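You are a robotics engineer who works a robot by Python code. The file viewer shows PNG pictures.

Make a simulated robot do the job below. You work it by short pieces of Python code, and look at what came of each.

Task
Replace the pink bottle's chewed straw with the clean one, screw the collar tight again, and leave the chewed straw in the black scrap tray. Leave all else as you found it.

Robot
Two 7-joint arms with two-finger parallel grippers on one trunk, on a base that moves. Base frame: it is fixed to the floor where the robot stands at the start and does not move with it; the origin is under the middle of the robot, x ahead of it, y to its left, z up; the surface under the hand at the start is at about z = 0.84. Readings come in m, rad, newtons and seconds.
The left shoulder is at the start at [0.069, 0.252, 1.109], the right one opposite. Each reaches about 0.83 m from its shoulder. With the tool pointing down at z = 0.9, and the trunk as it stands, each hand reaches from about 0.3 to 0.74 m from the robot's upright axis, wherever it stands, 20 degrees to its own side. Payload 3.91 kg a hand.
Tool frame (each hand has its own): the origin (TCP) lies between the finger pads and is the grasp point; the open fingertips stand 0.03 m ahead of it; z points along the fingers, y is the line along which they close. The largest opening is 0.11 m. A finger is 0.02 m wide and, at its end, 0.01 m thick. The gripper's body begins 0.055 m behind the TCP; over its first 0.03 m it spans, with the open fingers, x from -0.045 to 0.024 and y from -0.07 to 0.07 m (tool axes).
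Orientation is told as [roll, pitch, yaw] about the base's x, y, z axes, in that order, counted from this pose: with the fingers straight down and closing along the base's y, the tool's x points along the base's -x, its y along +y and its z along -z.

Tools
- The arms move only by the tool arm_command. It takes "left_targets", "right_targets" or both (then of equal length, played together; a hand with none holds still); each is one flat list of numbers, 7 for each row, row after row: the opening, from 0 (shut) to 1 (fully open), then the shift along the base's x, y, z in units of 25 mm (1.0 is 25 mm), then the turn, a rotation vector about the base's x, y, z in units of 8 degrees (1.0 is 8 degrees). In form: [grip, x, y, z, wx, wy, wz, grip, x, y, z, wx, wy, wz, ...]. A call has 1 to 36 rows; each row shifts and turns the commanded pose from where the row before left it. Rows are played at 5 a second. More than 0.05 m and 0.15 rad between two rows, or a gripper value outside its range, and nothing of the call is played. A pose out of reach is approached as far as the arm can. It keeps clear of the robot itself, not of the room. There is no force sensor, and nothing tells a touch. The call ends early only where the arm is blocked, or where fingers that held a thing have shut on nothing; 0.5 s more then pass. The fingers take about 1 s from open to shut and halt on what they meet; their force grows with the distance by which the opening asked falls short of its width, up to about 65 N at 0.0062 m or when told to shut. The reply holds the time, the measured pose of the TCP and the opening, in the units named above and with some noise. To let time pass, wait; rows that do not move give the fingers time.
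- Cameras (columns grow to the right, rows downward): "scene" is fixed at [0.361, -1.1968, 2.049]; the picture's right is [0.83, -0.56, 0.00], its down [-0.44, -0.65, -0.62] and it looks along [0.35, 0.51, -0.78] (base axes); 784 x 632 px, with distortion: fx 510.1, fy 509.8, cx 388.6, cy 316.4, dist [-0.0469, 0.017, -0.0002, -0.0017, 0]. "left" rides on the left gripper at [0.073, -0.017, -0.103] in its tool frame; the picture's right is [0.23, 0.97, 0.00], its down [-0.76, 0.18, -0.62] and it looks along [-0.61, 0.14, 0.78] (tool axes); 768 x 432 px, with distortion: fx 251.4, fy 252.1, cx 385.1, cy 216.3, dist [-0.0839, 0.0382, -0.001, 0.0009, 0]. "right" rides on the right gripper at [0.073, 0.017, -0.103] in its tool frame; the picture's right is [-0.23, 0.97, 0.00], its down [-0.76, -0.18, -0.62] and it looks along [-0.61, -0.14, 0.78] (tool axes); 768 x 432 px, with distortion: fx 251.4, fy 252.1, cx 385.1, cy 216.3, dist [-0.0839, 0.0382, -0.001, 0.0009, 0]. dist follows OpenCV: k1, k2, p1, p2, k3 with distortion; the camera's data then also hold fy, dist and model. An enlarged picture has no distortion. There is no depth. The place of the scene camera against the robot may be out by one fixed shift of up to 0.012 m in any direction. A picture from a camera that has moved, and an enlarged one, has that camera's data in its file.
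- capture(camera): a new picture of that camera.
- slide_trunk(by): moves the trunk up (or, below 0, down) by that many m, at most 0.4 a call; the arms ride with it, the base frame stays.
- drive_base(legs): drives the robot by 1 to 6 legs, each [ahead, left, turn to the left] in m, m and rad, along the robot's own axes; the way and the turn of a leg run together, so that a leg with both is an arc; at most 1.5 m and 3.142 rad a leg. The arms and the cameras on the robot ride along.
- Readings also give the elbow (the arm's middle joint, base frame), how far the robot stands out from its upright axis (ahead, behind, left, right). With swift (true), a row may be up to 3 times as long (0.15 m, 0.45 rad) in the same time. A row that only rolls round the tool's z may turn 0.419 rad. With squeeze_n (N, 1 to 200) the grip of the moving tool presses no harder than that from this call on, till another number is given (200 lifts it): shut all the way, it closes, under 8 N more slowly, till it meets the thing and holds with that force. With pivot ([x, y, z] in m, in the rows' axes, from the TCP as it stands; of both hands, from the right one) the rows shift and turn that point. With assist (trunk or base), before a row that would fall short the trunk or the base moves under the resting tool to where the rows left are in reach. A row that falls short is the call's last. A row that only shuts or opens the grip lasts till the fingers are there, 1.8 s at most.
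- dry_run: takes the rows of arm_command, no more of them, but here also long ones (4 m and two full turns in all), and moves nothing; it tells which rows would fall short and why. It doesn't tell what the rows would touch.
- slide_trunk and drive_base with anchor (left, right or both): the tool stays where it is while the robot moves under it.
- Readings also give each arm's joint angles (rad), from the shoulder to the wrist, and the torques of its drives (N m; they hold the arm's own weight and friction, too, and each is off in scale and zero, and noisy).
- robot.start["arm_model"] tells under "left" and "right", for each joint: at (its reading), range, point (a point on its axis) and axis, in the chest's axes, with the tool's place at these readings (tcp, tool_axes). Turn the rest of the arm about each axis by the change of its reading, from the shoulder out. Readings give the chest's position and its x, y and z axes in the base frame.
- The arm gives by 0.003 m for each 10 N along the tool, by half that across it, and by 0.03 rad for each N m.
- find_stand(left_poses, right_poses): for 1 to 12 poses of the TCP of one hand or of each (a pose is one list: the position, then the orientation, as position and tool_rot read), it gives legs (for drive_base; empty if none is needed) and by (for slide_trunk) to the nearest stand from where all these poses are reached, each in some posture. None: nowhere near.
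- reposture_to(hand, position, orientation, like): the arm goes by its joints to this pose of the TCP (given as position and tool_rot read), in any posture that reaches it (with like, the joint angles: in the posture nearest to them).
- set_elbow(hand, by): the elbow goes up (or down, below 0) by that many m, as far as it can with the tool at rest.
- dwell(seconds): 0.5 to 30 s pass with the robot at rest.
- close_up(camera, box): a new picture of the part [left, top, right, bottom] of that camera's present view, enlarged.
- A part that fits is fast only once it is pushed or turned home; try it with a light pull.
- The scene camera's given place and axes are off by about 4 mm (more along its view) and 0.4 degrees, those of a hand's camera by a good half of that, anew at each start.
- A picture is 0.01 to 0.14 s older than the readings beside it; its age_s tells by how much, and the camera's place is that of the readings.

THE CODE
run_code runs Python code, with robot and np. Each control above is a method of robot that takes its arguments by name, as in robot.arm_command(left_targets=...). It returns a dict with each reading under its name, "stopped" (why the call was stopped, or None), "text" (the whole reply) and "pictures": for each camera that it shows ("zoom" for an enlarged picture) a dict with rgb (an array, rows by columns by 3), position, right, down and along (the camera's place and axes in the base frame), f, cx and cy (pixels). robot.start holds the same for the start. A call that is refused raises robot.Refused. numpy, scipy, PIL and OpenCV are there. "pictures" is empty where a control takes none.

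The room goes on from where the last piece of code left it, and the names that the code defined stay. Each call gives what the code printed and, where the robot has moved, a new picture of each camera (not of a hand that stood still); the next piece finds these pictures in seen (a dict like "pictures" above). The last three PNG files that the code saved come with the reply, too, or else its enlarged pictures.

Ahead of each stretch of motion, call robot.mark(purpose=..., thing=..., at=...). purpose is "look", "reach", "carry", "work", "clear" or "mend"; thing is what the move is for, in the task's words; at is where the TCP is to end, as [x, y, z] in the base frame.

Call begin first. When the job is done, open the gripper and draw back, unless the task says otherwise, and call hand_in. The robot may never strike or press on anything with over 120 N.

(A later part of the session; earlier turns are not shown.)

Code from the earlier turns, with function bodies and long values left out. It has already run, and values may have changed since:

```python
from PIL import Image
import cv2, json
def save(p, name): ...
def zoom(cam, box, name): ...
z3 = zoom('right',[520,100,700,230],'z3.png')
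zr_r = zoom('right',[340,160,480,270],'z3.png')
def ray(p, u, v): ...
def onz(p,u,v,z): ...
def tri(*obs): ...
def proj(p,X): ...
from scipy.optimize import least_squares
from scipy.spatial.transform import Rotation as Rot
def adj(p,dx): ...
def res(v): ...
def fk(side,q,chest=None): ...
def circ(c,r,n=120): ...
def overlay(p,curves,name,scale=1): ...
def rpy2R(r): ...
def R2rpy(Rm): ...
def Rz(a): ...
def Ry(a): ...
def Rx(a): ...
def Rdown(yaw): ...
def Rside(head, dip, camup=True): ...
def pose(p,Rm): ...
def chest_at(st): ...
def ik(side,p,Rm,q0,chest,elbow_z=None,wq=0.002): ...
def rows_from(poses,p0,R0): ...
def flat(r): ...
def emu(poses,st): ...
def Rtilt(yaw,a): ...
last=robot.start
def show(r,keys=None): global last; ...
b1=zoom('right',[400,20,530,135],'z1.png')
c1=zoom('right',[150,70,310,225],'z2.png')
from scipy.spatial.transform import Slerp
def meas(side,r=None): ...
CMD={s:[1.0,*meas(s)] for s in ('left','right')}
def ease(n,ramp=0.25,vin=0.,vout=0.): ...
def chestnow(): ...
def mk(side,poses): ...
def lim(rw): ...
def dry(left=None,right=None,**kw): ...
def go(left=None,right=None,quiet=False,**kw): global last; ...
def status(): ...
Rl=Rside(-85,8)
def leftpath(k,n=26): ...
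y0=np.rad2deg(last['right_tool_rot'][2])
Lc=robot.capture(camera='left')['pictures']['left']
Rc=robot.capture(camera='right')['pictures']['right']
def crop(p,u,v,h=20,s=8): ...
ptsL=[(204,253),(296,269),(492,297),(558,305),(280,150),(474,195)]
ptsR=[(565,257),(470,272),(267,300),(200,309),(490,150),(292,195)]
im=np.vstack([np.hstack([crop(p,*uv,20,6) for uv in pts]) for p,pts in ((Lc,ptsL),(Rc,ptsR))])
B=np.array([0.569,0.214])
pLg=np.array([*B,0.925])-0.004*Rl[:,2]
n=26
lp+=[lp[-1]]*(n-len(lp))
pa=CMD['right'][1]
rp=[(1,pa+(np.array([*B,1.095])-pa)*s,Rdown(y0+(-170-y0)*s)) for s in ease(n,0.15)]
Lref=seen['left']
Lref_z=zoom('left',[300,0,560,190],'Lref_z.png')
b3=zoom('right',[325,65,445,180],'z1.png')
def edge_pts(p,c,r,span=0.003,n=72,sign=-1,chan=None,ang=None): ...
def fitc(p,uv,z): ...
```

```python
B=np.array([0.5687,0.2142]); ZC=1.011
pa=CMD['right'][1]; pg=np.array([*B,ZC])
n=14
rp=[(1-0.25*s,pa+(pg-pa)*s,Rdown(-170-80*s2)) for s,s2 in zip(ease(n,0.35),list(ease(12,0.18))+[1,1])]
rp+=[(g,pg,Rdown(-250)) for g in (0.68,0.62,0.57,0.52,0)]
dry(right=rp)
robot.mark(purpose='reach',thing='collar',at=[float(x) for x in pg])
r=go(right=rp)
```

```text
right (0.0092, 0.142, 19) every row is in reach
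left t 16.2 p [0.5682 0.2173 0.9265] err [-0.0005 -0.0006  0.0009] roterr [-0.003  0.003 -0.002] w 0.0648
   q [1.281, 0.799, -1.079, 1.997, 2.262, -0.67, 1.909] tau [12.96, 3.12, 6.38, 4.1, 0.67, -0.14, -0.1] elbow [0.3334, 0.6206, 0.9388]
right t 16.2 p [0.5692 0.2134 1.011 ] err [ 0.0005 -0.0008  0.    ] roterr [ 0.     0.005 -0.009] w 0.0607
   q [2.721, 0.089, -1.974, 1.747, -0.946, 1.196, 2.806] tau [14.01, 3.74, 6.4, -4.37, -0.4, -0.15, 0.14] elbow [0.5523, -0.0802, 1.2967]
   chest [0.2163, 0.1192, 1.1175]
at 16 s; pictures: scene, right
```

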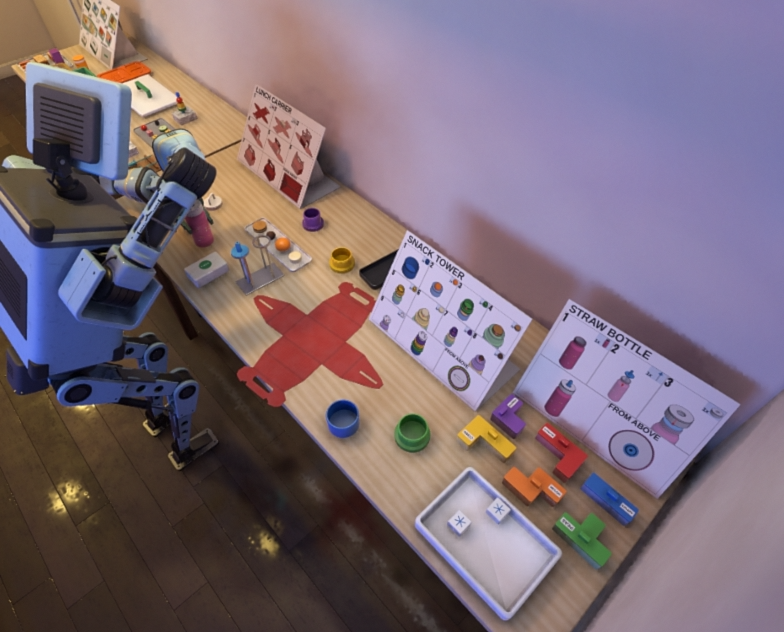

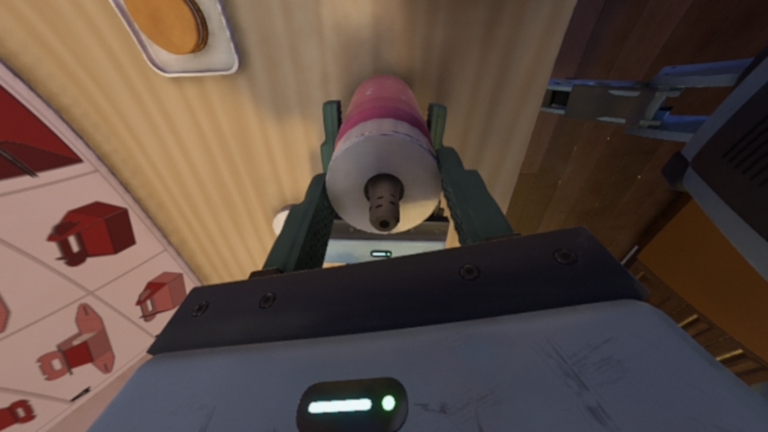

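```python
G0=zoom('left',[300,0,560,190],'G0.png'); Rg0=zoom('right',[310,100,460,250],'Rg0.png')
robot.mark(purpose='work',thing='collar (unscrew)',at=[float(B[0]),float(B[1]),ZC+0.003])
r=go(right=[(0,pg,Rdown(-248)),(0,pg,Rdown(-246))])
PITCH=0.003
def screwpose(yaw,extra=0): return (0,np.array([*B,ZC+PITCH*(yaw+250)/360+extra]),Rdown(yaw))
r=go(right=[screwpose(-246+116*s) for s in ease(17,0.15)])
G1=zoom('left',[300,0,560,190],'G1.png')
```

```text
left t 16.9 p [0.5684 0.2171 0.9264] err [-0.0003 -0.0008  0.0008] roterr [-0.006  0.     0.01 ] w 0.0648
   q [1.278, 0.805, -1.08, 2.005, 2.255, -0.651, 1.913] tau [12.85, 2.74, 6.17, 3.98, 0.72, -0.47, -0.13] elbow [0.3281, 0.6211, 0.9382]
right t 16.9 p [0.5691 0.2134 1.011 ] err [ 0.0004 -0.0008  0.    ] roterr [-0.002  0.005 -0.015] w 0.0607
   q [2.714, 0.091, -1.965, 1.747, -0.956, 1.204, 2.754] tau [13.41, 4.96, 6.69, -4.23, -0.75, 0.33, -0.25] elbow [0.5513, -0.0762, 1.296]
   chest [0.2164, 0.1193, 1.1174]
left t 20.5 p [0.5681 0.217  0.9264] err [-0.0006 -0.0009  0.0008] roterr [-0.005  0.001  0.002] w 0.0648
   q [1.278, 0.799, -1.08, 1.997, 2.258, -0.665, 1.904] tau [14.14, 3.56, 6.21, 3.95, 0.5, 0.06, 0.02] elbow [0.33, 0.6177, 0.9392]
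right t 20.5 p [0.5699 0.2142 1.0146] err [0.0012 0.     0.0026] roterr [-0.002  0.001 -0.006] w 0.0607
   q [2.461, 0.157, -1.696, 1.749, -1.208, 1.449, 0.857] tau [14.1, 3.58, 7.72, -2.35, -0.31, 0.0, -0.04] elbow [0.5896, -0.0927, 1.2306]
   chest [0.2164, 0.1204, 1.1191]
at 20 s; pictures: scene, right, G0.png, Rg0.png, G1.png
```

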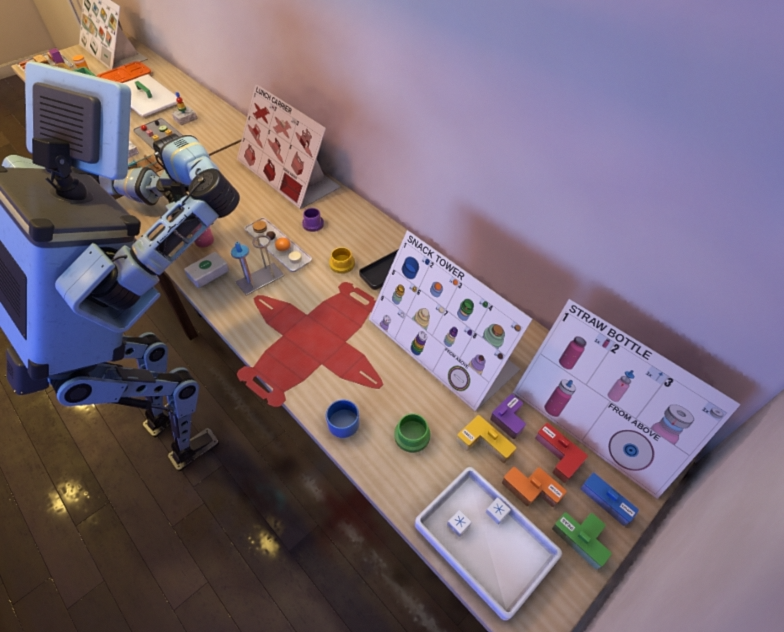

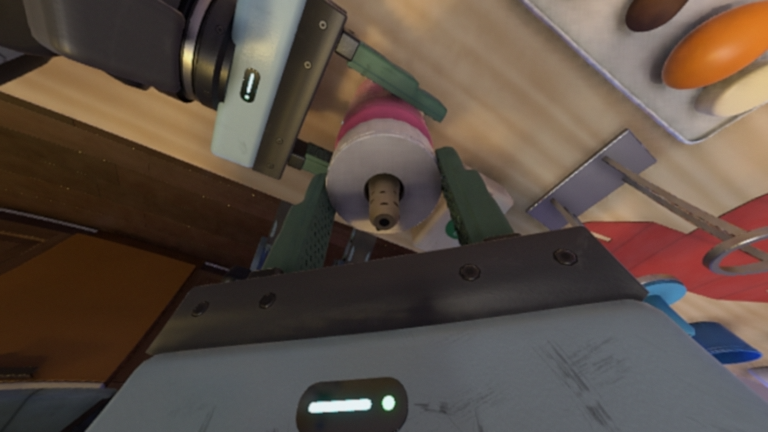

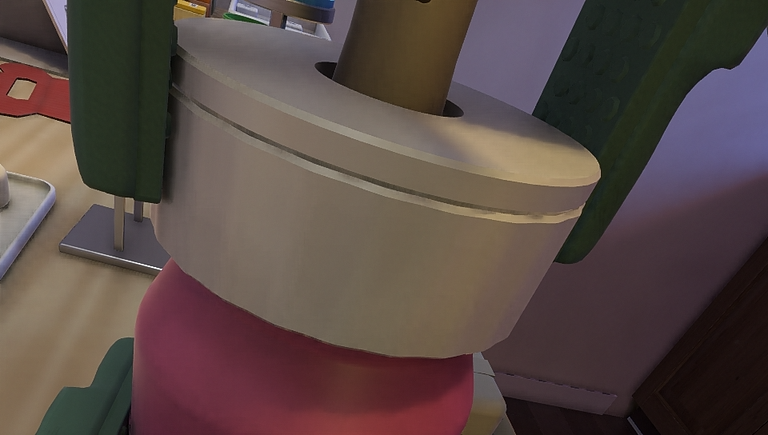

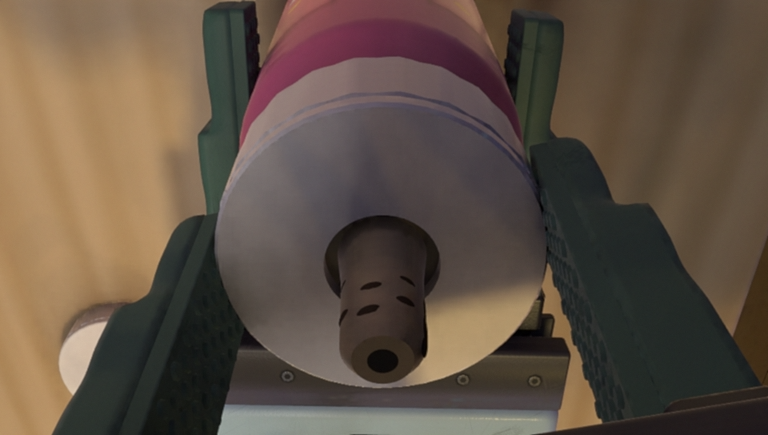

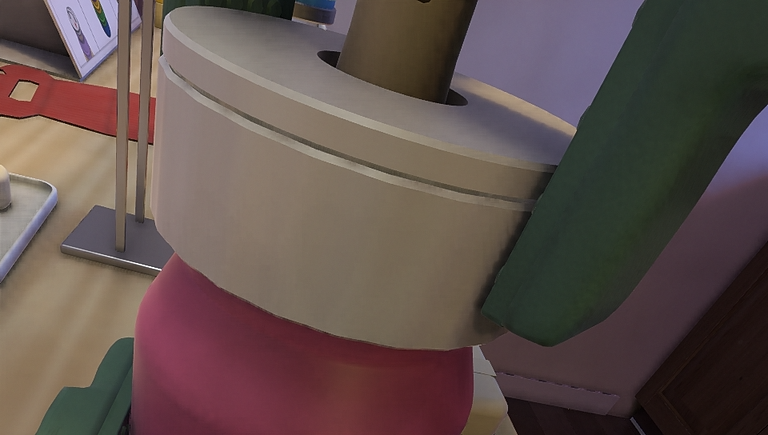

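```python
from scipy.ndimage import map_coordinates
def prof(p,ang,r=0.031,z0=0.965,z1=1.012,ref=None):
    q=dict(p)
    if ref is not None:
        for k in ('position','right','down','along'): q[k]=ref[k]
    zz=np.arange(z0,z1,0.00005); t=np.deg2rad(ang)
    uv=proj(q,np.c_[np.full(len(zz),B[0]+r*np.cos(t)),np.full(len(zz),B[1]+r*np.sin(t)),zz])
    im=np.asarray(p['rgb']).astype(np.float32)
    return zz,np.stack([map_coordinates(cv2.GaussianBlur(im[...,c],(0,0),1),[uv[:,1],uv[:,0]],order=1) for c in range(3)],1)
def collar_bottom(p,angs=(70,80,90,100,110)):
    out=[]
    for a in angs:
        zz,v=prof(p,a,z1=0.992,ref=Lref_z); g=np.gradient(v[:,1]/(v[:,0]+5)); out.append(zz[np.argmax(g)])
    return np.array(out)
for p in (Lref_z,G0,G1): print(collar_bottom(p), collar_bottom(p).mean())
r=robot.capture(camera='right'); print(r['text'])
```

```text
[0.9776 0.9774 0.9773 0.9774 0.9773] 0.9774399999999985
[0.9775 0.9774 0.9773 0.9774 0.9773] 0.9774199999999986
[0.9788 0.9787 0.9787 0.9787 0.9785] 0.9786899999999985
taken
at 20 s; pictures: none, as the robot has not moved
```

```python
PITCH=0.004
n=16
rp=[screwpose(-130+208*s,0.0025*max(0,(s-0.8)/0.2)) for s in ease(28,0.12)]
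dry(right=rp)
r=go(right=rp)
G2=zoom('left',[300,0,560,190],'G2.png'); print(collar_bottom(G2))
```

```text
right (0.0006, 0.147, 28) every row is in reach
left t 26.5 p [0.5691 0.2181 0.9274] err [0.0004 0.0002 0.0018] roterr [-0.004  0.002  0.003] w 0.0648
   q [1.283, 0.799, -1.08, 2.0, 2.258, -0.663, 1.913] tau [12.57, 4.2, 4.94, 3.24, 0.15, -0.45, -0.12] elbow [0.3318, 0.6189, 0.9405]
right t 26.5 p [0.5696 0.2135 1.0163] err [ 0.0009 -0.0007 -0.0008] roterr [ 0.001  0.004 -0.   ] w 0.0607
   q [2.217, 0.159, -1.424, 1.745, -1.401, 1.709, -2.714] tau [16.62, 2.62, 11.07, -1.97, -0.3, 0.27, -0.05] elbow [0.6054, -0.0886, 1.1593]
   chest [0.2165, 0.1197, 1.1181]
[0.9811 0.981  0.981  0.9809 0.9811]
at 26 s; pictures: scene, right, G2.png
```

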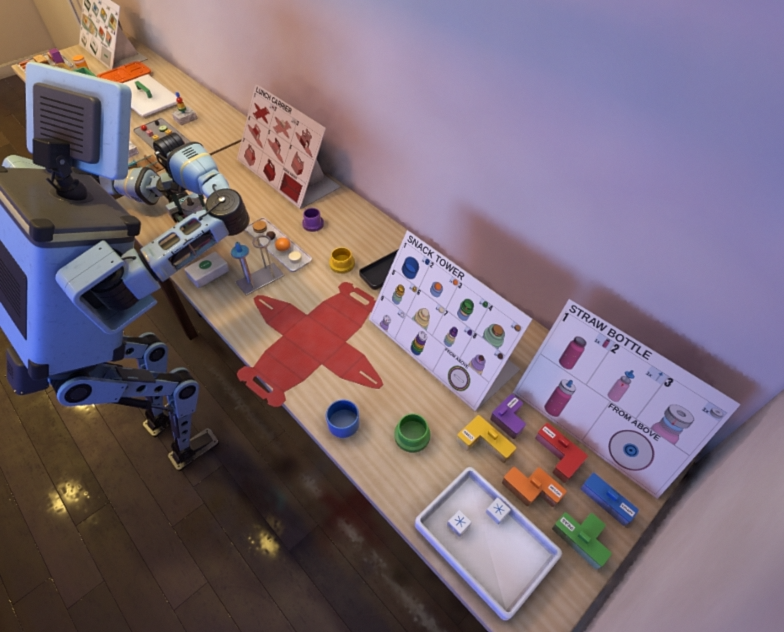

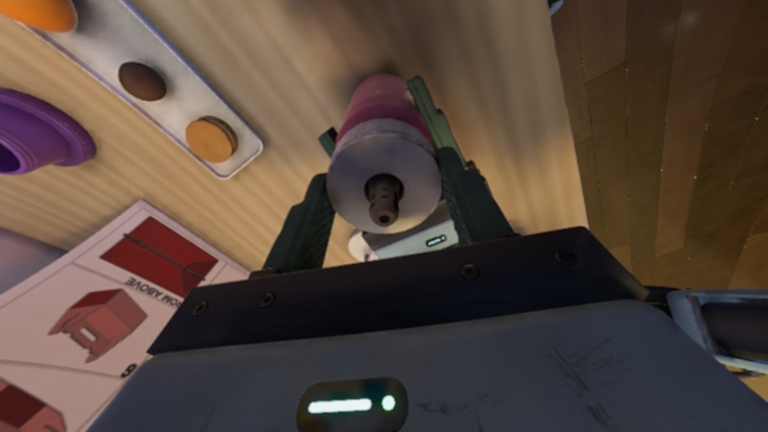

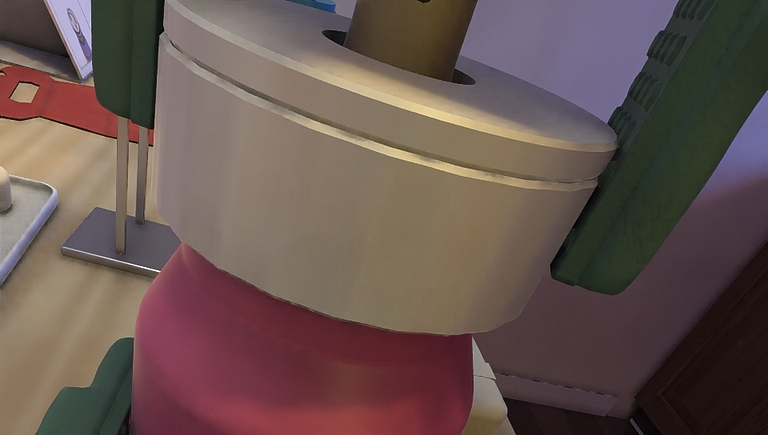

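```python
TURN=328
pz=np.array([*B,ZC+PITCH*TURN/360])
robot.mark(purpose='work',thing='collar (unscrew)',at=[float(B[0]),float(B[1]),ZC+0.007])
rp=[(0.55,pz,Rdown(78)),(0.72,pz,Rdown(78))]+[(0.72,pz,Rdown(78-326*s)) for s in ease(17,0.18)]+[(0.6,pz,Rdown(-248)),(0,pz,Rdown(-248))]
dry(right=rp)
r=go(right=rp)
G3=zoom('left',[300,0,560,190],'G3.png'); print(collar_bottom(G3))
```

```text
right (0.0025, 0.408, 21) every row is in reach
left t 32.1 p [0.5687 0.2177 0.9272] err [ 0.     -0.0002  0.0016] roterr [-0.004  0.002  0.001] w 0.0648
   q [1.281, 0.799, -1.079, 1.998, 2.26, -0.667, 1.908] tau [13.04, 2.23, 6.37, 4.34, 0.71, -0.18, -0.13] elbow [0.331, 0.6198, 0.9385]
right t 32.1 p [0.5708 0.2138 1.0171] err [ 0.0021 -0.0004  0.0025] roterr [-0.003 -0.    -0.003] w 0.0617
   q [2.719, 0.091, -1.962, 1.742, -0.951, 1.215, 2.773] tau [13.13, 4.06, 6.68, -4.88, -0.29, -0.25, 0.18] elbow [0.549, -0.0802, 1.2982]
   chest [0.2167, 0.1204, 1.1175]
[0.981  0.981  0.981  0.9809 0.9809]
at 32 s; pictures: scene, right, G3.png
```

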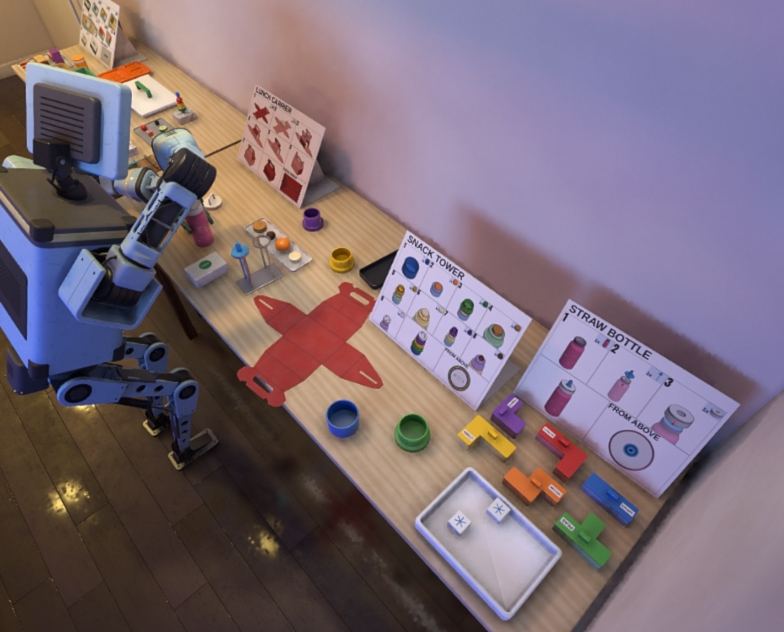

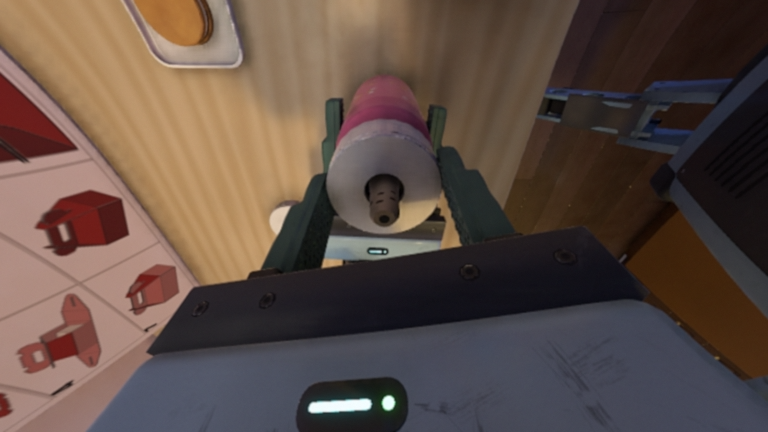

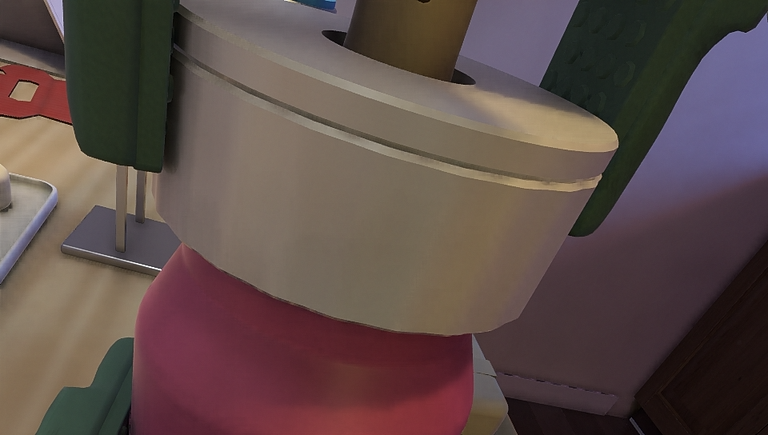

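```python
def sp2(yaw,extra=0): return (0,np.array([*B,ZC+PITCH*(TURN+yaw+248)/360+extra]),Rdown(yaw))
rp=[sp2(-248+228*s,0.0015*min(1,s*3)) for s in ease(31,0.12)]
dry(right=rp)
r=go(right=rp)
G4=zoom('left',[300,0,560,190],'G4.png'); print(collar_bottom(G4)-0.9774, PITCH*(TURN+228)/360)
```

```text
right (0.0003, 0.146, 31) every row is in reach
left t 38.6 p [0.5691 0.2169 0.9271] err [ 0.0004 -0.001   0.0015] roterr [-0.001  0.002  0.004] w 0.0648
   q [1.283, 0.799, -1.082, 1.998, 2.255, -0.663, 1.913] tau [12.84, 3.64, 5.75, 3.5, 0.6, -0.27, -0.1] elbow [0.3334, 0.6199, 0.941]
right t 38.6 p [0.5694 0.2133 1.018 ] err [ 0.0007 -0.0009 -0.0007] roterr [0.004 0.005 0.001] w 0.0617
   q [2.321, 0.168, -1.529, 1.745, -1.316, 1.604, -1.026] tau [15.55, 3.49, 9.53, -2.37, -0.48, 0.24, 0.11] elbow [0.6041, -0.0931, 1.1929]
   chest [0.2167, 0.1187, 1.1173]
[0.0063 0.0061 0.0061 0.0063 0.006 ] 0.0061777777777777786
at 39 s; pictures: scene, right, G4.png
```

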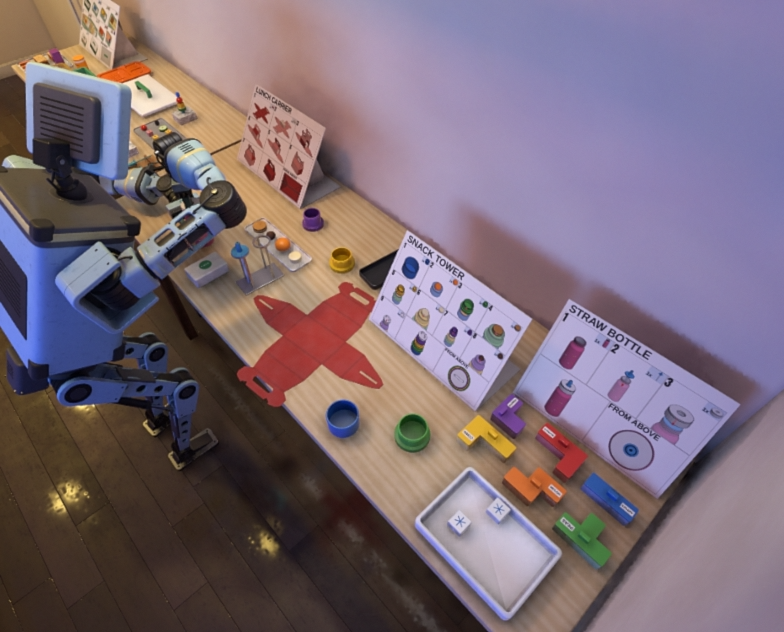

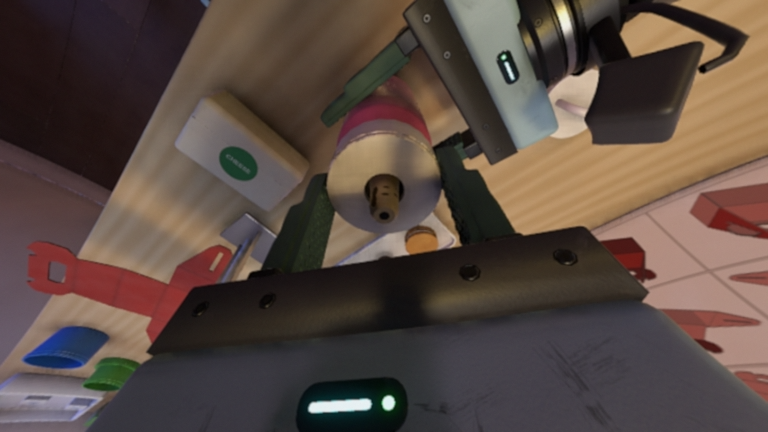

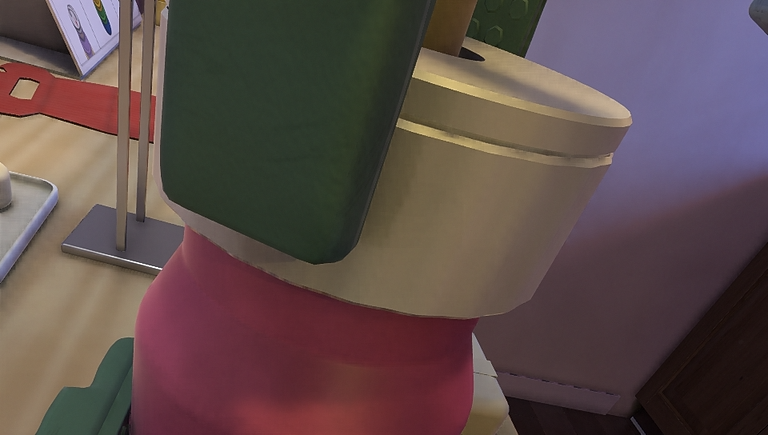

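```python
rp=[sp2(-20+104*s,0.0015) for s in ease(15,0.17)]
dry(right=rp)
r=go(right=rp)
G5=zoom('left',[300,0,560,190],'G5.png'); print(collar_bottom(G5)-0.9774, PITCH*(TURN+332)/360)
```

```text
right (0.0001, 0.145, 15) every row is in reach
left t 41.9 p [0.5696 0.2173 0.9269] err [ 0.0009 -0.0006  0.0013] roterr [-0.002  0.001  0.002] w 0.0648
   q [1.281, 0.801, -1.079, 1.998, 2.258, -0.665, 1.909] tau [12.48, 3.25, 5.43, 3.62, 0.35, -0.35, -0.15] elbow [0.3334, 0.6199, 0.941]
right t 41.9 p [0.5687 0.2142 1.0198] err [ 0.  0. -0.] roterr [-0.001  0.001 -0.   ] w 0.0617
   q [2.21, 0.154, -1.407, 1.742, -1.408, 1.731, -2.815] tau [16.59, 1.89, 10.57, -1.78, -0.4, -0.5, 0.1] elbow [0.6082, -0.0869, 1.1604]
   chest [0.2167, 0.1187, 1.1174]
[0.0074 0.0072 0.0072 0.0075 0.0074] 0.007333333333333334
at 42 s; pictures: scene, right, G5.png
```

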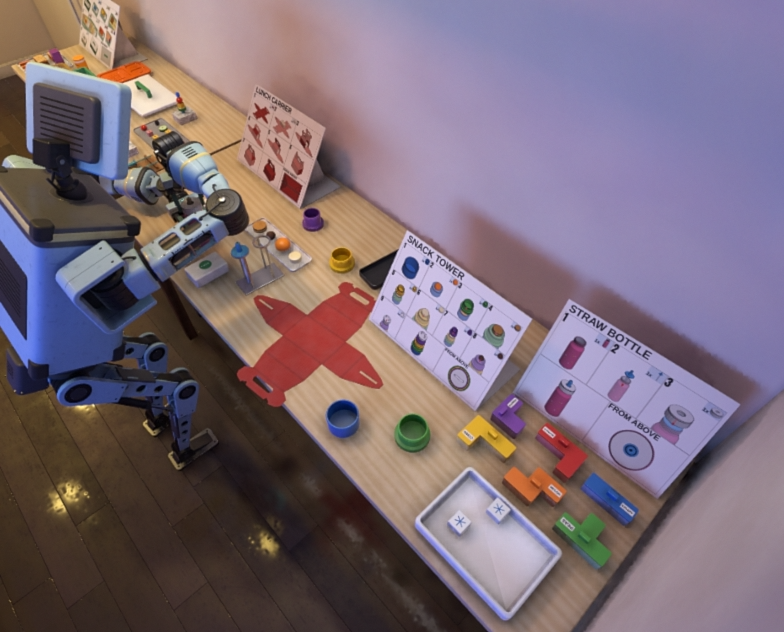

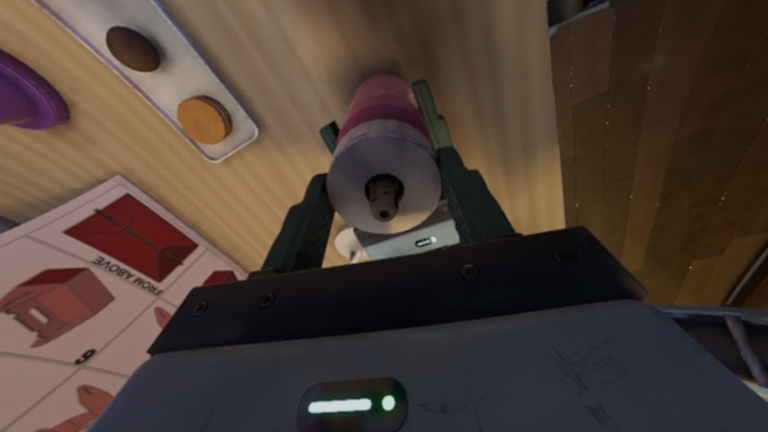

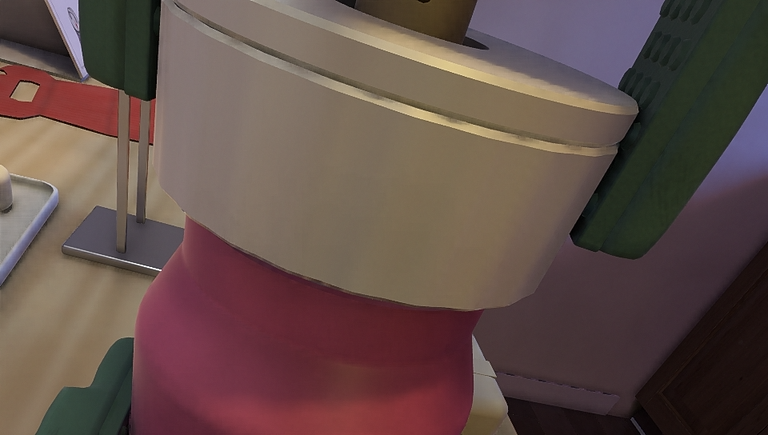

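```python
TURN=660
pz=np.array([*B,ZC+PITCH*TURN/360]); Y0=-186
robot.mark(purpose='work',thing='collar (unscrew)',at=[float(B[0]),float(B[1]),ZC+0.010])
def sp3(yaw,extra=0): return (0,np.array([*B,ZC+PITCH*(TURN+yaw-Y0)/360+extra]),Rdown(yaw))
rp=[(0.55,pz,Rdown(84)),(0.72,pz,Rdown(84))]+[(0.72,pz,Rdown(84-270*s)) for s in ease(14,0.18)]+[(0.6,pz,Rdown(Y0)),(0,pz,Rdown(Y0))]
rp+=[sp3(Y0+86*s,0.0015*min(1,s*3)) for s in ease(13,0.2)]
dry(right=rp)
r=go(right=rp)
G6=zoom('left',[300,0,560,190],'G6.png'); print(collar_bottom(G6)-0.9774, PITCH*(TURN+86)/360)
```

```text
right (0.0015, 0.407, 31) every row is in reach
left t 49.6 p [0.5691 0.2168 0.9269] err [ 0.0004 -0.0011  0.0013] roterr [-0.004  0.    -0.001] w 0.0648
   q [1.281, 0.798, -1.08, 1.998, 2.258, -0.667, 1.908] tau [13.11, 3.98, 6.93, 3.26, 0.69, 0.12, -0.04] elbow [0.3332, 0.62, 0.9346]
right t 49.6 p [0.5697 0.2125 1.0232] err [ 0.001  -0.0017  0.0024] roterr [ 0.006  0.001 -0.003] w 0.0617
   q [2.419, 0.168, -1.621, 1.744, -1.239, 1.517, 0.342] tau [14.88, 2.23, 8.23, -2.35, 0.01, -0.08, 0.14] elbow [0.5933, -0.0964, 1.2175]
   chest [0.2168, 0.1185, 1.117]
[0.0075 0.0074 0.0073 0.0074 0.0076] 0.008288888888888889
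at 50 s; pictures: scene, right, G6.png
```

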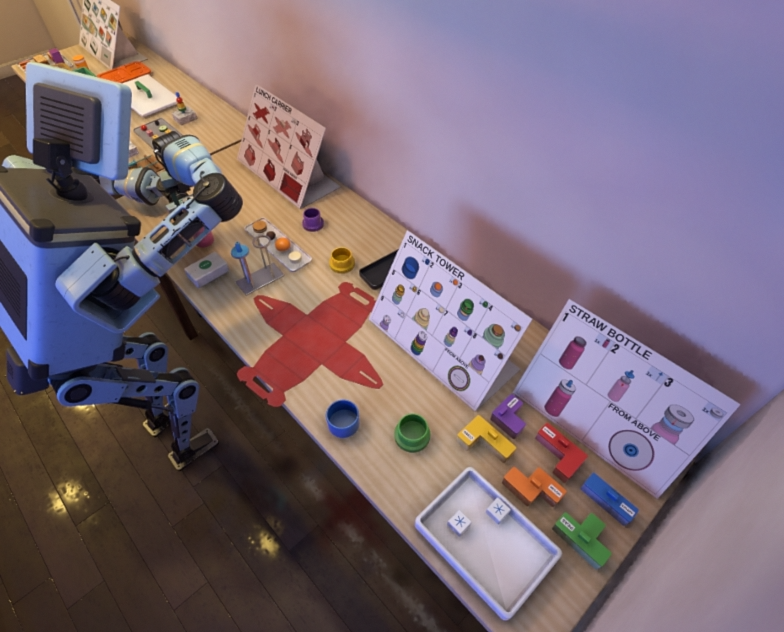

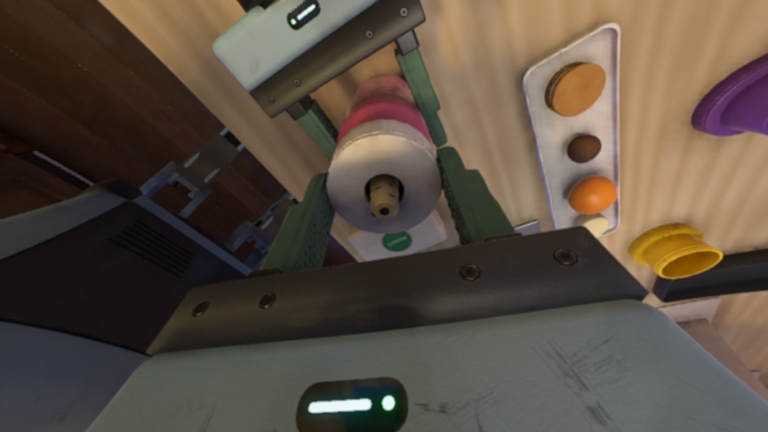

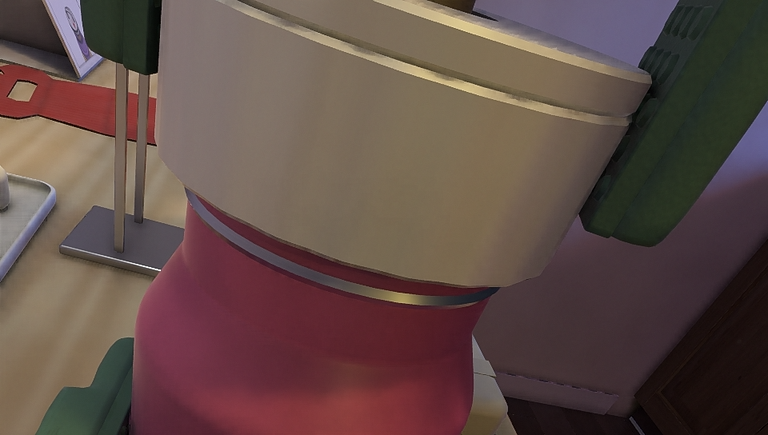

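```python
def collar_bottom(p,angs=(70,80,90,100,110)):
    out=[]
    for a in angs:
        zz,v=prof(p,a,z1=0.996,ref=Lref_z); ra=v[:,1]/(v[:,0]+5); idx=np.where(ra<0.55)[0]; out.append(zz[idx[-1]] if len(idx) else np.nan)
    return np.array(out)
CB0=collar_bottom(Lref_z); print(CB0, collar_bottom(G5)-CB0, collar_bottom(G6)-CB0)
print('red tip',tri((zr_r,237,152),(c1,355,115)),tri((zr_r,219,125),(c1,331,78)),tri((zr_r,177,124),(c1,292,69)))
print('rack',tri((zr_r,412,57),(c1,492,34)),tri((zr_r,261,96),(c1,360,48)),tri((zr_r,464,281),(c1,577,277)))
from scipy.interpolate import CubicSpline
def poly_round(P,rad):
    # polyline with rounded corners, densely sampled
    P=[np.array(p,float) for p in P]; out=[P[0]]; marks=[0]
    rad=[rad]*(len(P)-2) if np.isscalar(rad) else rad
    for i in range(1,len(P)-1):
        a,b,c=P[i-1:i+2]; la=np.linalg.norm(a-b); lc=np.linalg.norm(c-b)
        ra=min(rad[i-1],la*(1 if i==1 else .5)); rc=min(rad[i-1],lc*(1 if i==len(P)-2 else .5))
        s=b+(a-b)/la*ra; e=b+(c-b)/lc*rc
        for k,t in enumerate(np.linspace(0,1,21)):
            out.append((1-t)**2*s+2*t*(1-t)*b+t*t*e)
            if k==10: marks.append(len(out)-1)
    out.append(P[-1]); marks.append(len(out)-1); out=np.array(out)
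    L=np.r_[0,np.cumsum(np.linalg.norm(np.diff(out,axis=0),axis=1)+1e-9)]
    return (lambda s: np.array([np.interp(s*L[-1],L,out[:,k]) for k in range(3)])), L[marks]/L[-1], L[-1]
def sm(s,a,b):
    x=np.clip((s-a)/(b-a),0,1); return 0.5*x+0.5*x*x*(3-2*x)
D=np.array([0.66,0.10]); YD=-160
f,mk_,Lp=poly_round([CMD['right'][1],[*B,1.10],[*D,1.09],[*D,0.915]],[0.03,0.06])
rp=[(0,f(s),Rdown(-100+(YD+100)*sm(s,0.15,0.8))) for s in ease(24,0.3)]
print(Lp,mk_); dry(right=rp)
Rs=Rtilt(-180,30)
dry(right=rp+[(0,np.array([*D,0.877]),Rdown(YD)),(0,np.array([*D,1.08]),Rdown(YD)),(0,np.array([*B,1.03]),Rs),(0,np.array([*B,1.2]),Rs),(0,np.array([0.8,-0.1,1.2]),Rside(0,70)),(0,np.array([0.94,-0.27,0.89]),Rside(0,39))])
```

```text
[0.9774 0.9773 0.9772 0.9773 0.9772] [0.0072 0.0073 0.0073 0.0073 0.0074] [0.0103 0.0105 0.0105 0.0104 0.0106]
red tip (array([ 0.6122, -0.1154,  0.8447]), [0.0005, 0.0005]) (array([ 0.5936, -0.1187,  0.8465]), [0.0003, 0.0003]) (array([ 0.5887, -0.1375,  0.846 ]), [0.0006, 0.0006])
rack (array([ 0.5774, -0.026 ,  0.8487]), [0.0002, 0.0002]) (array([ 0.5803, -0.095 ,  0.8501]), [0.0007, 0.0007]) (array([ 0.7122, -0.0192,  0.8515]), [0.0004, 0.0004])
0.3676732578141807 [0.     0.1988 0.5524 1.    ]
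right (0.0219, 0.12, 24) every row is in reach
right (0.3902, 0.873, 30) every row is in reach
at 50 s; pictures: scene
```

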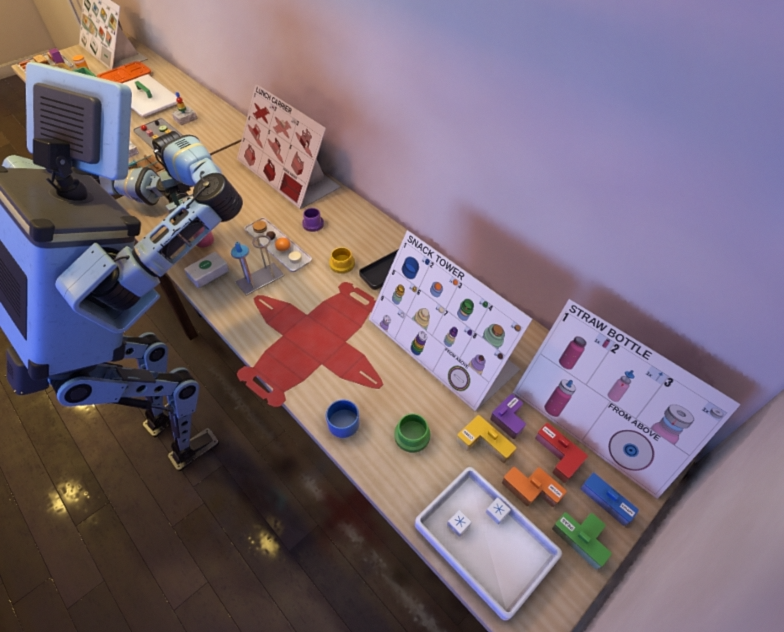

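```python
robot.mark(purpose='carry',thing='collar',at=[float(D[0]),float(D[1]),0.878])
r=go(right=rp)
N0=zoom('left',[300,0,560,190],'N0.png')
```

```text
left t 54.7 p [0.5688 0.2173 0.9257] err [ 0.0001 -0.0006  0.0001] roterr [-0.004 -0.    -0.   ] w 0.0648
   q [1.278, 0.799, -1.079, 1.997, 2.26, -0.667, 1.904] tau [13.62, 2.72, 6.82, 3.41, 0.65, 0.17, 0.03] elbow [0.3322, 0.6192, 0.9408]
right t 54.7 p [0.6609 0.1003 0.9165] err [0.0009 0.0003 0.0015] roterr [-0.003 -0.001 -0.004] w 0.0617
   q [2.323, 0.468, -1.881, 1.805, -1.401, 1.335, 1.117] tau [15.45, 0.96, 8.62, -0.93, -0.17, -0.13, 0.14] elbow [0.5989, -0.1912, 1.1767]
   chest [0.2166, 0.1187, 1.1178]
at 55 s; pictures: scene, right, N0.png
```

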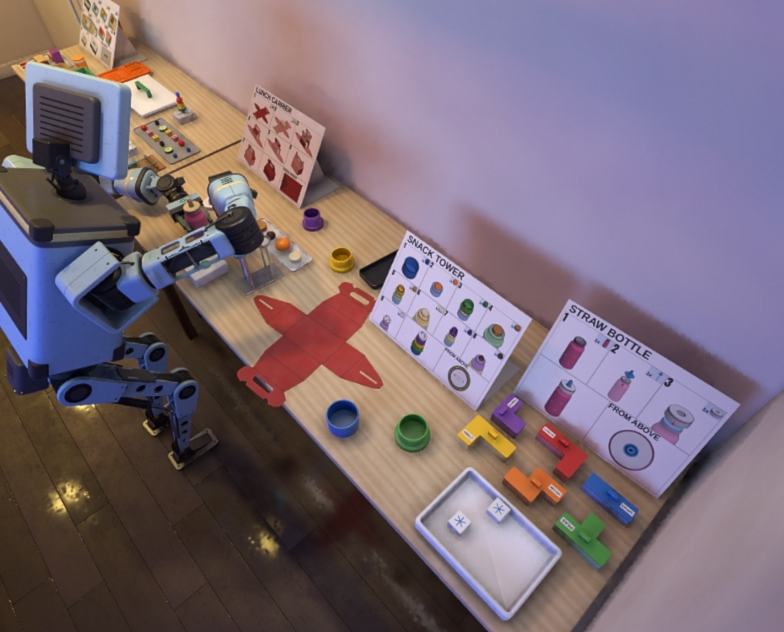

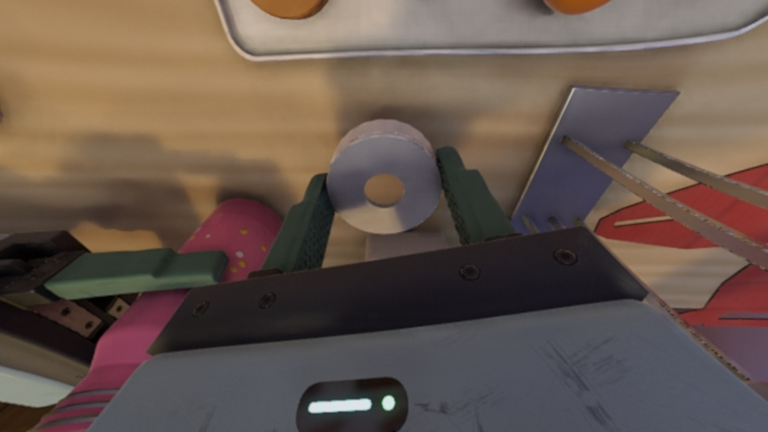

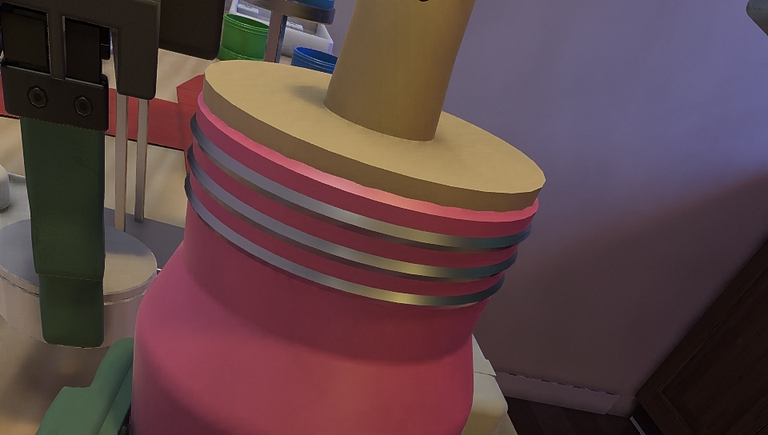

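```python
d1=zoom('right',[500,70,720,260],'z1.png')
Rh=zoom('right',[310,100,460,250],'z2.png')
sc=zoom('scene',[170,160,310,300],'z3.png')
print(fk('right',last['right_joint angles'],chestnow())[2])
P=seen['right']
print(tri((P,573,87),(c1,577,277)),tri((P,573,87),(zr_r,464,281)),tri((P,594,231),(zr_r,237,152)))
```

```text
[[ 0.2662 -0.0573  1.1081]
 [ 0.2787 -0.1262  1.1081]
 [ 0.3718 -0.155   1.1296]
 [ 0.599  -0.1948  1.1743]
 [ 0.6389 -0.1019  1.156 ]
 [ 0.661   0.0999  1.1065]
 [ 0.6611  0.0997  1.0514]]
(array([ 0.717 , -0.023 ,  0.8404]), [0.0005, 0.0005]) (array([ 0.7176, -0.0189,  0.8458]), [0.0004, 0.0004]) (array([ 0.6054, -0.1116,  0.8509]), [0.0026, 0.0026])
at 55 s; pictures: z1.png, z2.png, z3.png
```

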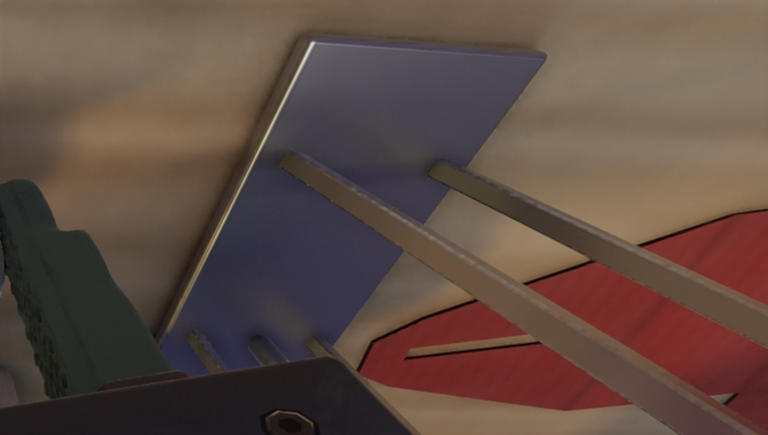

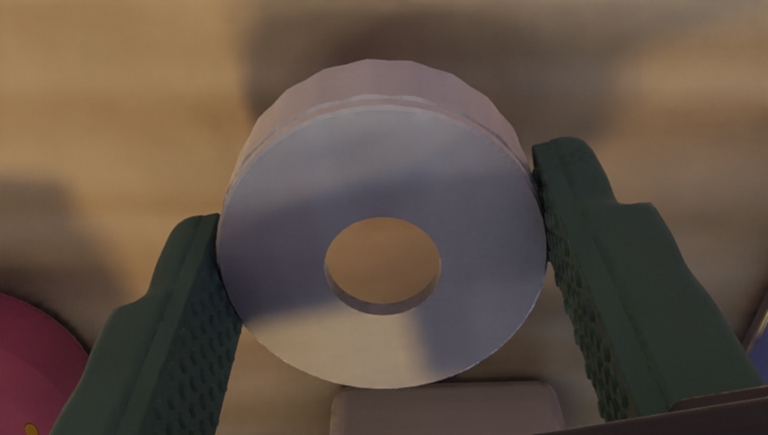

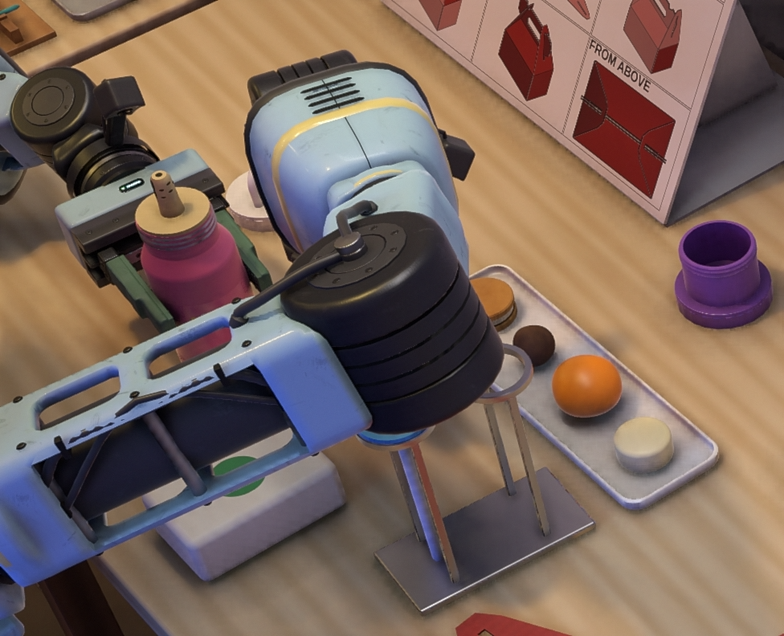

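```python
print(tri((d1,314,42),(zr_r,461,282)),tri((d1,371,341),(zr_r,237,152),(c1,355,115)),tri((d1,357,372),(zr_r,219,125),(c1,331,78)))
pa=CMD['right'][1]; pD=np.array([*D,0.8755])
r=go(right=[(0,pa+(pD-pa)*s,Rdown(YD)) for s in ease(6,0.45)])
zoom('left',[270,60,400,190],'z1.png');
```

```text
(array([ 0.7172, -0.0204,  0.8463]), [0.0007, 0.0007]) (array([ 0.6131, -0.116 ,  0.8422]), [0.0009, 0.0005, 0.0012]) (array([ 0.5956, -0.1205,  0.8424]), [0.0008, 0.001, 0.0015])
left t 56.3 p [0.5687 0.2172 0.9257] err [ 0.     -0.0007  0.0001] roterr [-0.003 -0.001  0.002] w 0.0648
   q [1.278, 0.799, -1.08, 1.997, 2.26, -0.667, 1.902] tau [13.01, 2.47, 6.89, 3.44, 0.72, 0.13, -0.11] elbow [0.3322, 0.6192, 0.9408]
right t 56.3 p [0.6602 0.1002 0.8771] err [0.0002 0.0002 0.0016] roterr [-0.003 -0.001 -0.004] w 0.0617
   q [2.265, 0.454, -1.934, 1.798, -1.466, 1.265, 1.131] tau [14.14, 1.35, 7.85, -1.3, -0.2, -0.12, 0.06] elbow [0.6062, -0.1884, 1.158]
   chest [0.2157, 0.1197, 1.1188]
at 56 s; pictures: scene, right, z1.png
```

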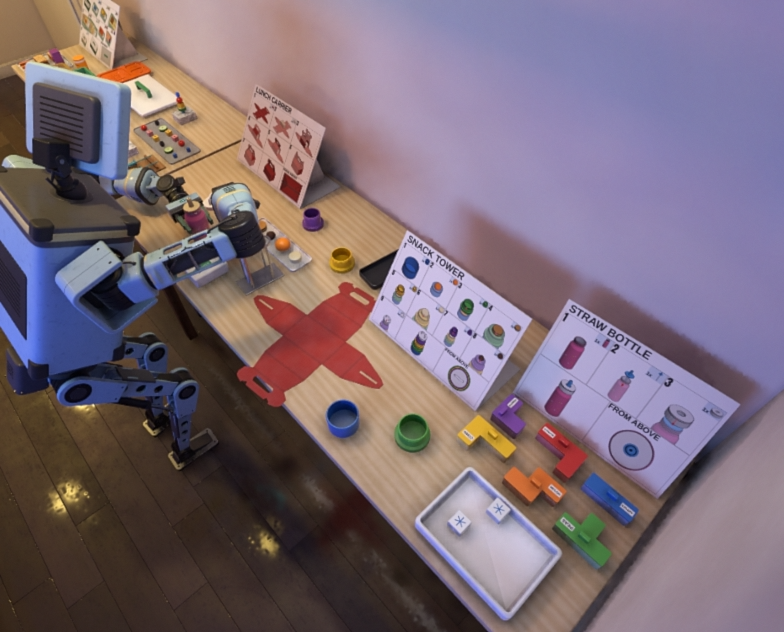

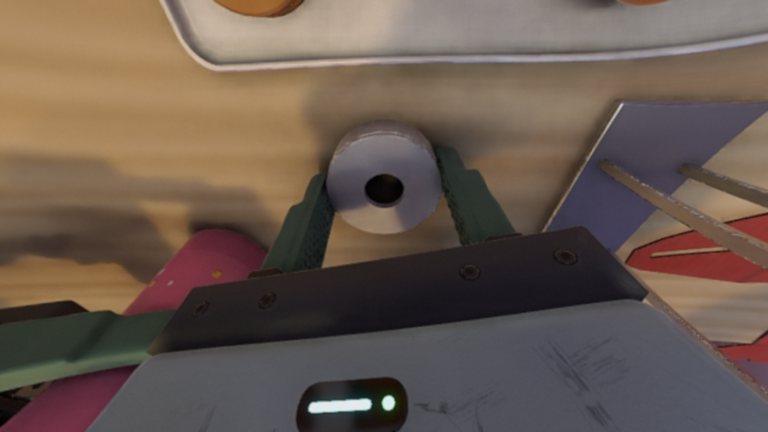

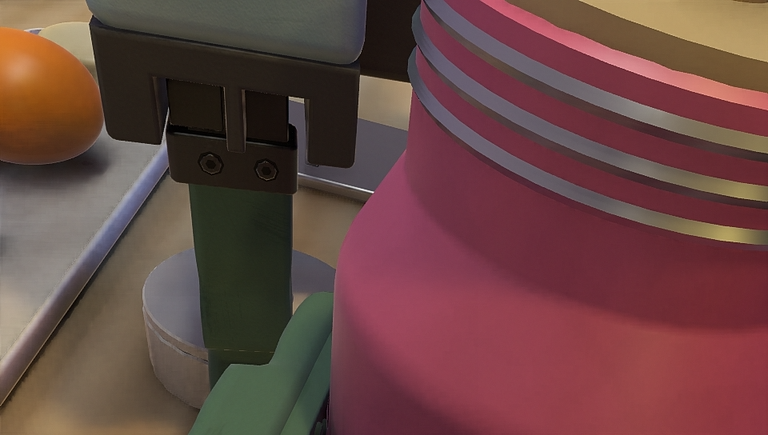

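```python
robot.mark(purpose='clear',thing='collar',at=[float(D[0]),float(D[1]),0.8755])
r=go(right=[(0.55,pD,Rdown(YD)),(0.72,pD,Rdown(YD))],quiet=True)
Rs=Rtilt(-180,30); pS=np.array([*B,1.016])-0.016*Rs[:,2]; pSpre=pS-0.03*Rs[:,2]
f,mk_,Lp=poly_round([pD,[*D,1.06],pS-0.075*Rs[:,2],pSpre],[0.1,0.04])
sl=Slerp([0,1],Rot.from_matrix([Rdown(YD),Rs]))
rp=[(0.72-0.3*sm(s,0.2,0.7),f(s),sl(sm(s,0.2,0.85)).as_matrix()) for s in ease(19,0.3)]
dry(right=rp)
robot.mark(purpose='reach',thing='chewed straw',at=[float(x) for x in pS])
r=go(right=rp)
s1=zoom('right',[310,100,460,250],'z1.png')
overlay(s1,[circ([*B,0.996],0.026),circ([*B,1.027],0.005,20)],'z1.png')
overlay(N0,[circ([B[0]+0.002,B[1],0.996],0.026)],'z2.png')
```

```text
right (0.0241, 0.09, 19) every row is in reach
left t 61.2 p [0.5687 0.2172 0.9257] err [ 0.     -0.0007  0.0001] roterr [-0.004  0.    -0.   ] w 0.0648
   q [1.276, 0.798, -1.079, 1.997, 2.26, -0.668, 1.902] tau [13.81, 2.79, 6.62, 3.16, 0.51, 0.21, 0.0] elbow [0.3322, 0.6192, 0.9408]
right t 61.2 p [0.5926 0.2139 1.058 ] err [ 0.0009 -0.0003  0.0022] roterr [-0.003 -0.001 -0.001] w 0.0468
   q [2.412, 0.12, -1.712, 1.314, -0.716, 1.674, 1.374] tau [16.75, 3.08, 7.55, -2.42, 0.36, 0.01, 0.1] elbow [0.5909, -0.0803, 1.2169]
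   chest [0.2158, 0.1197, 1.1187]
at 61 s; pictures: scene, right, z1.png, z2.png
```

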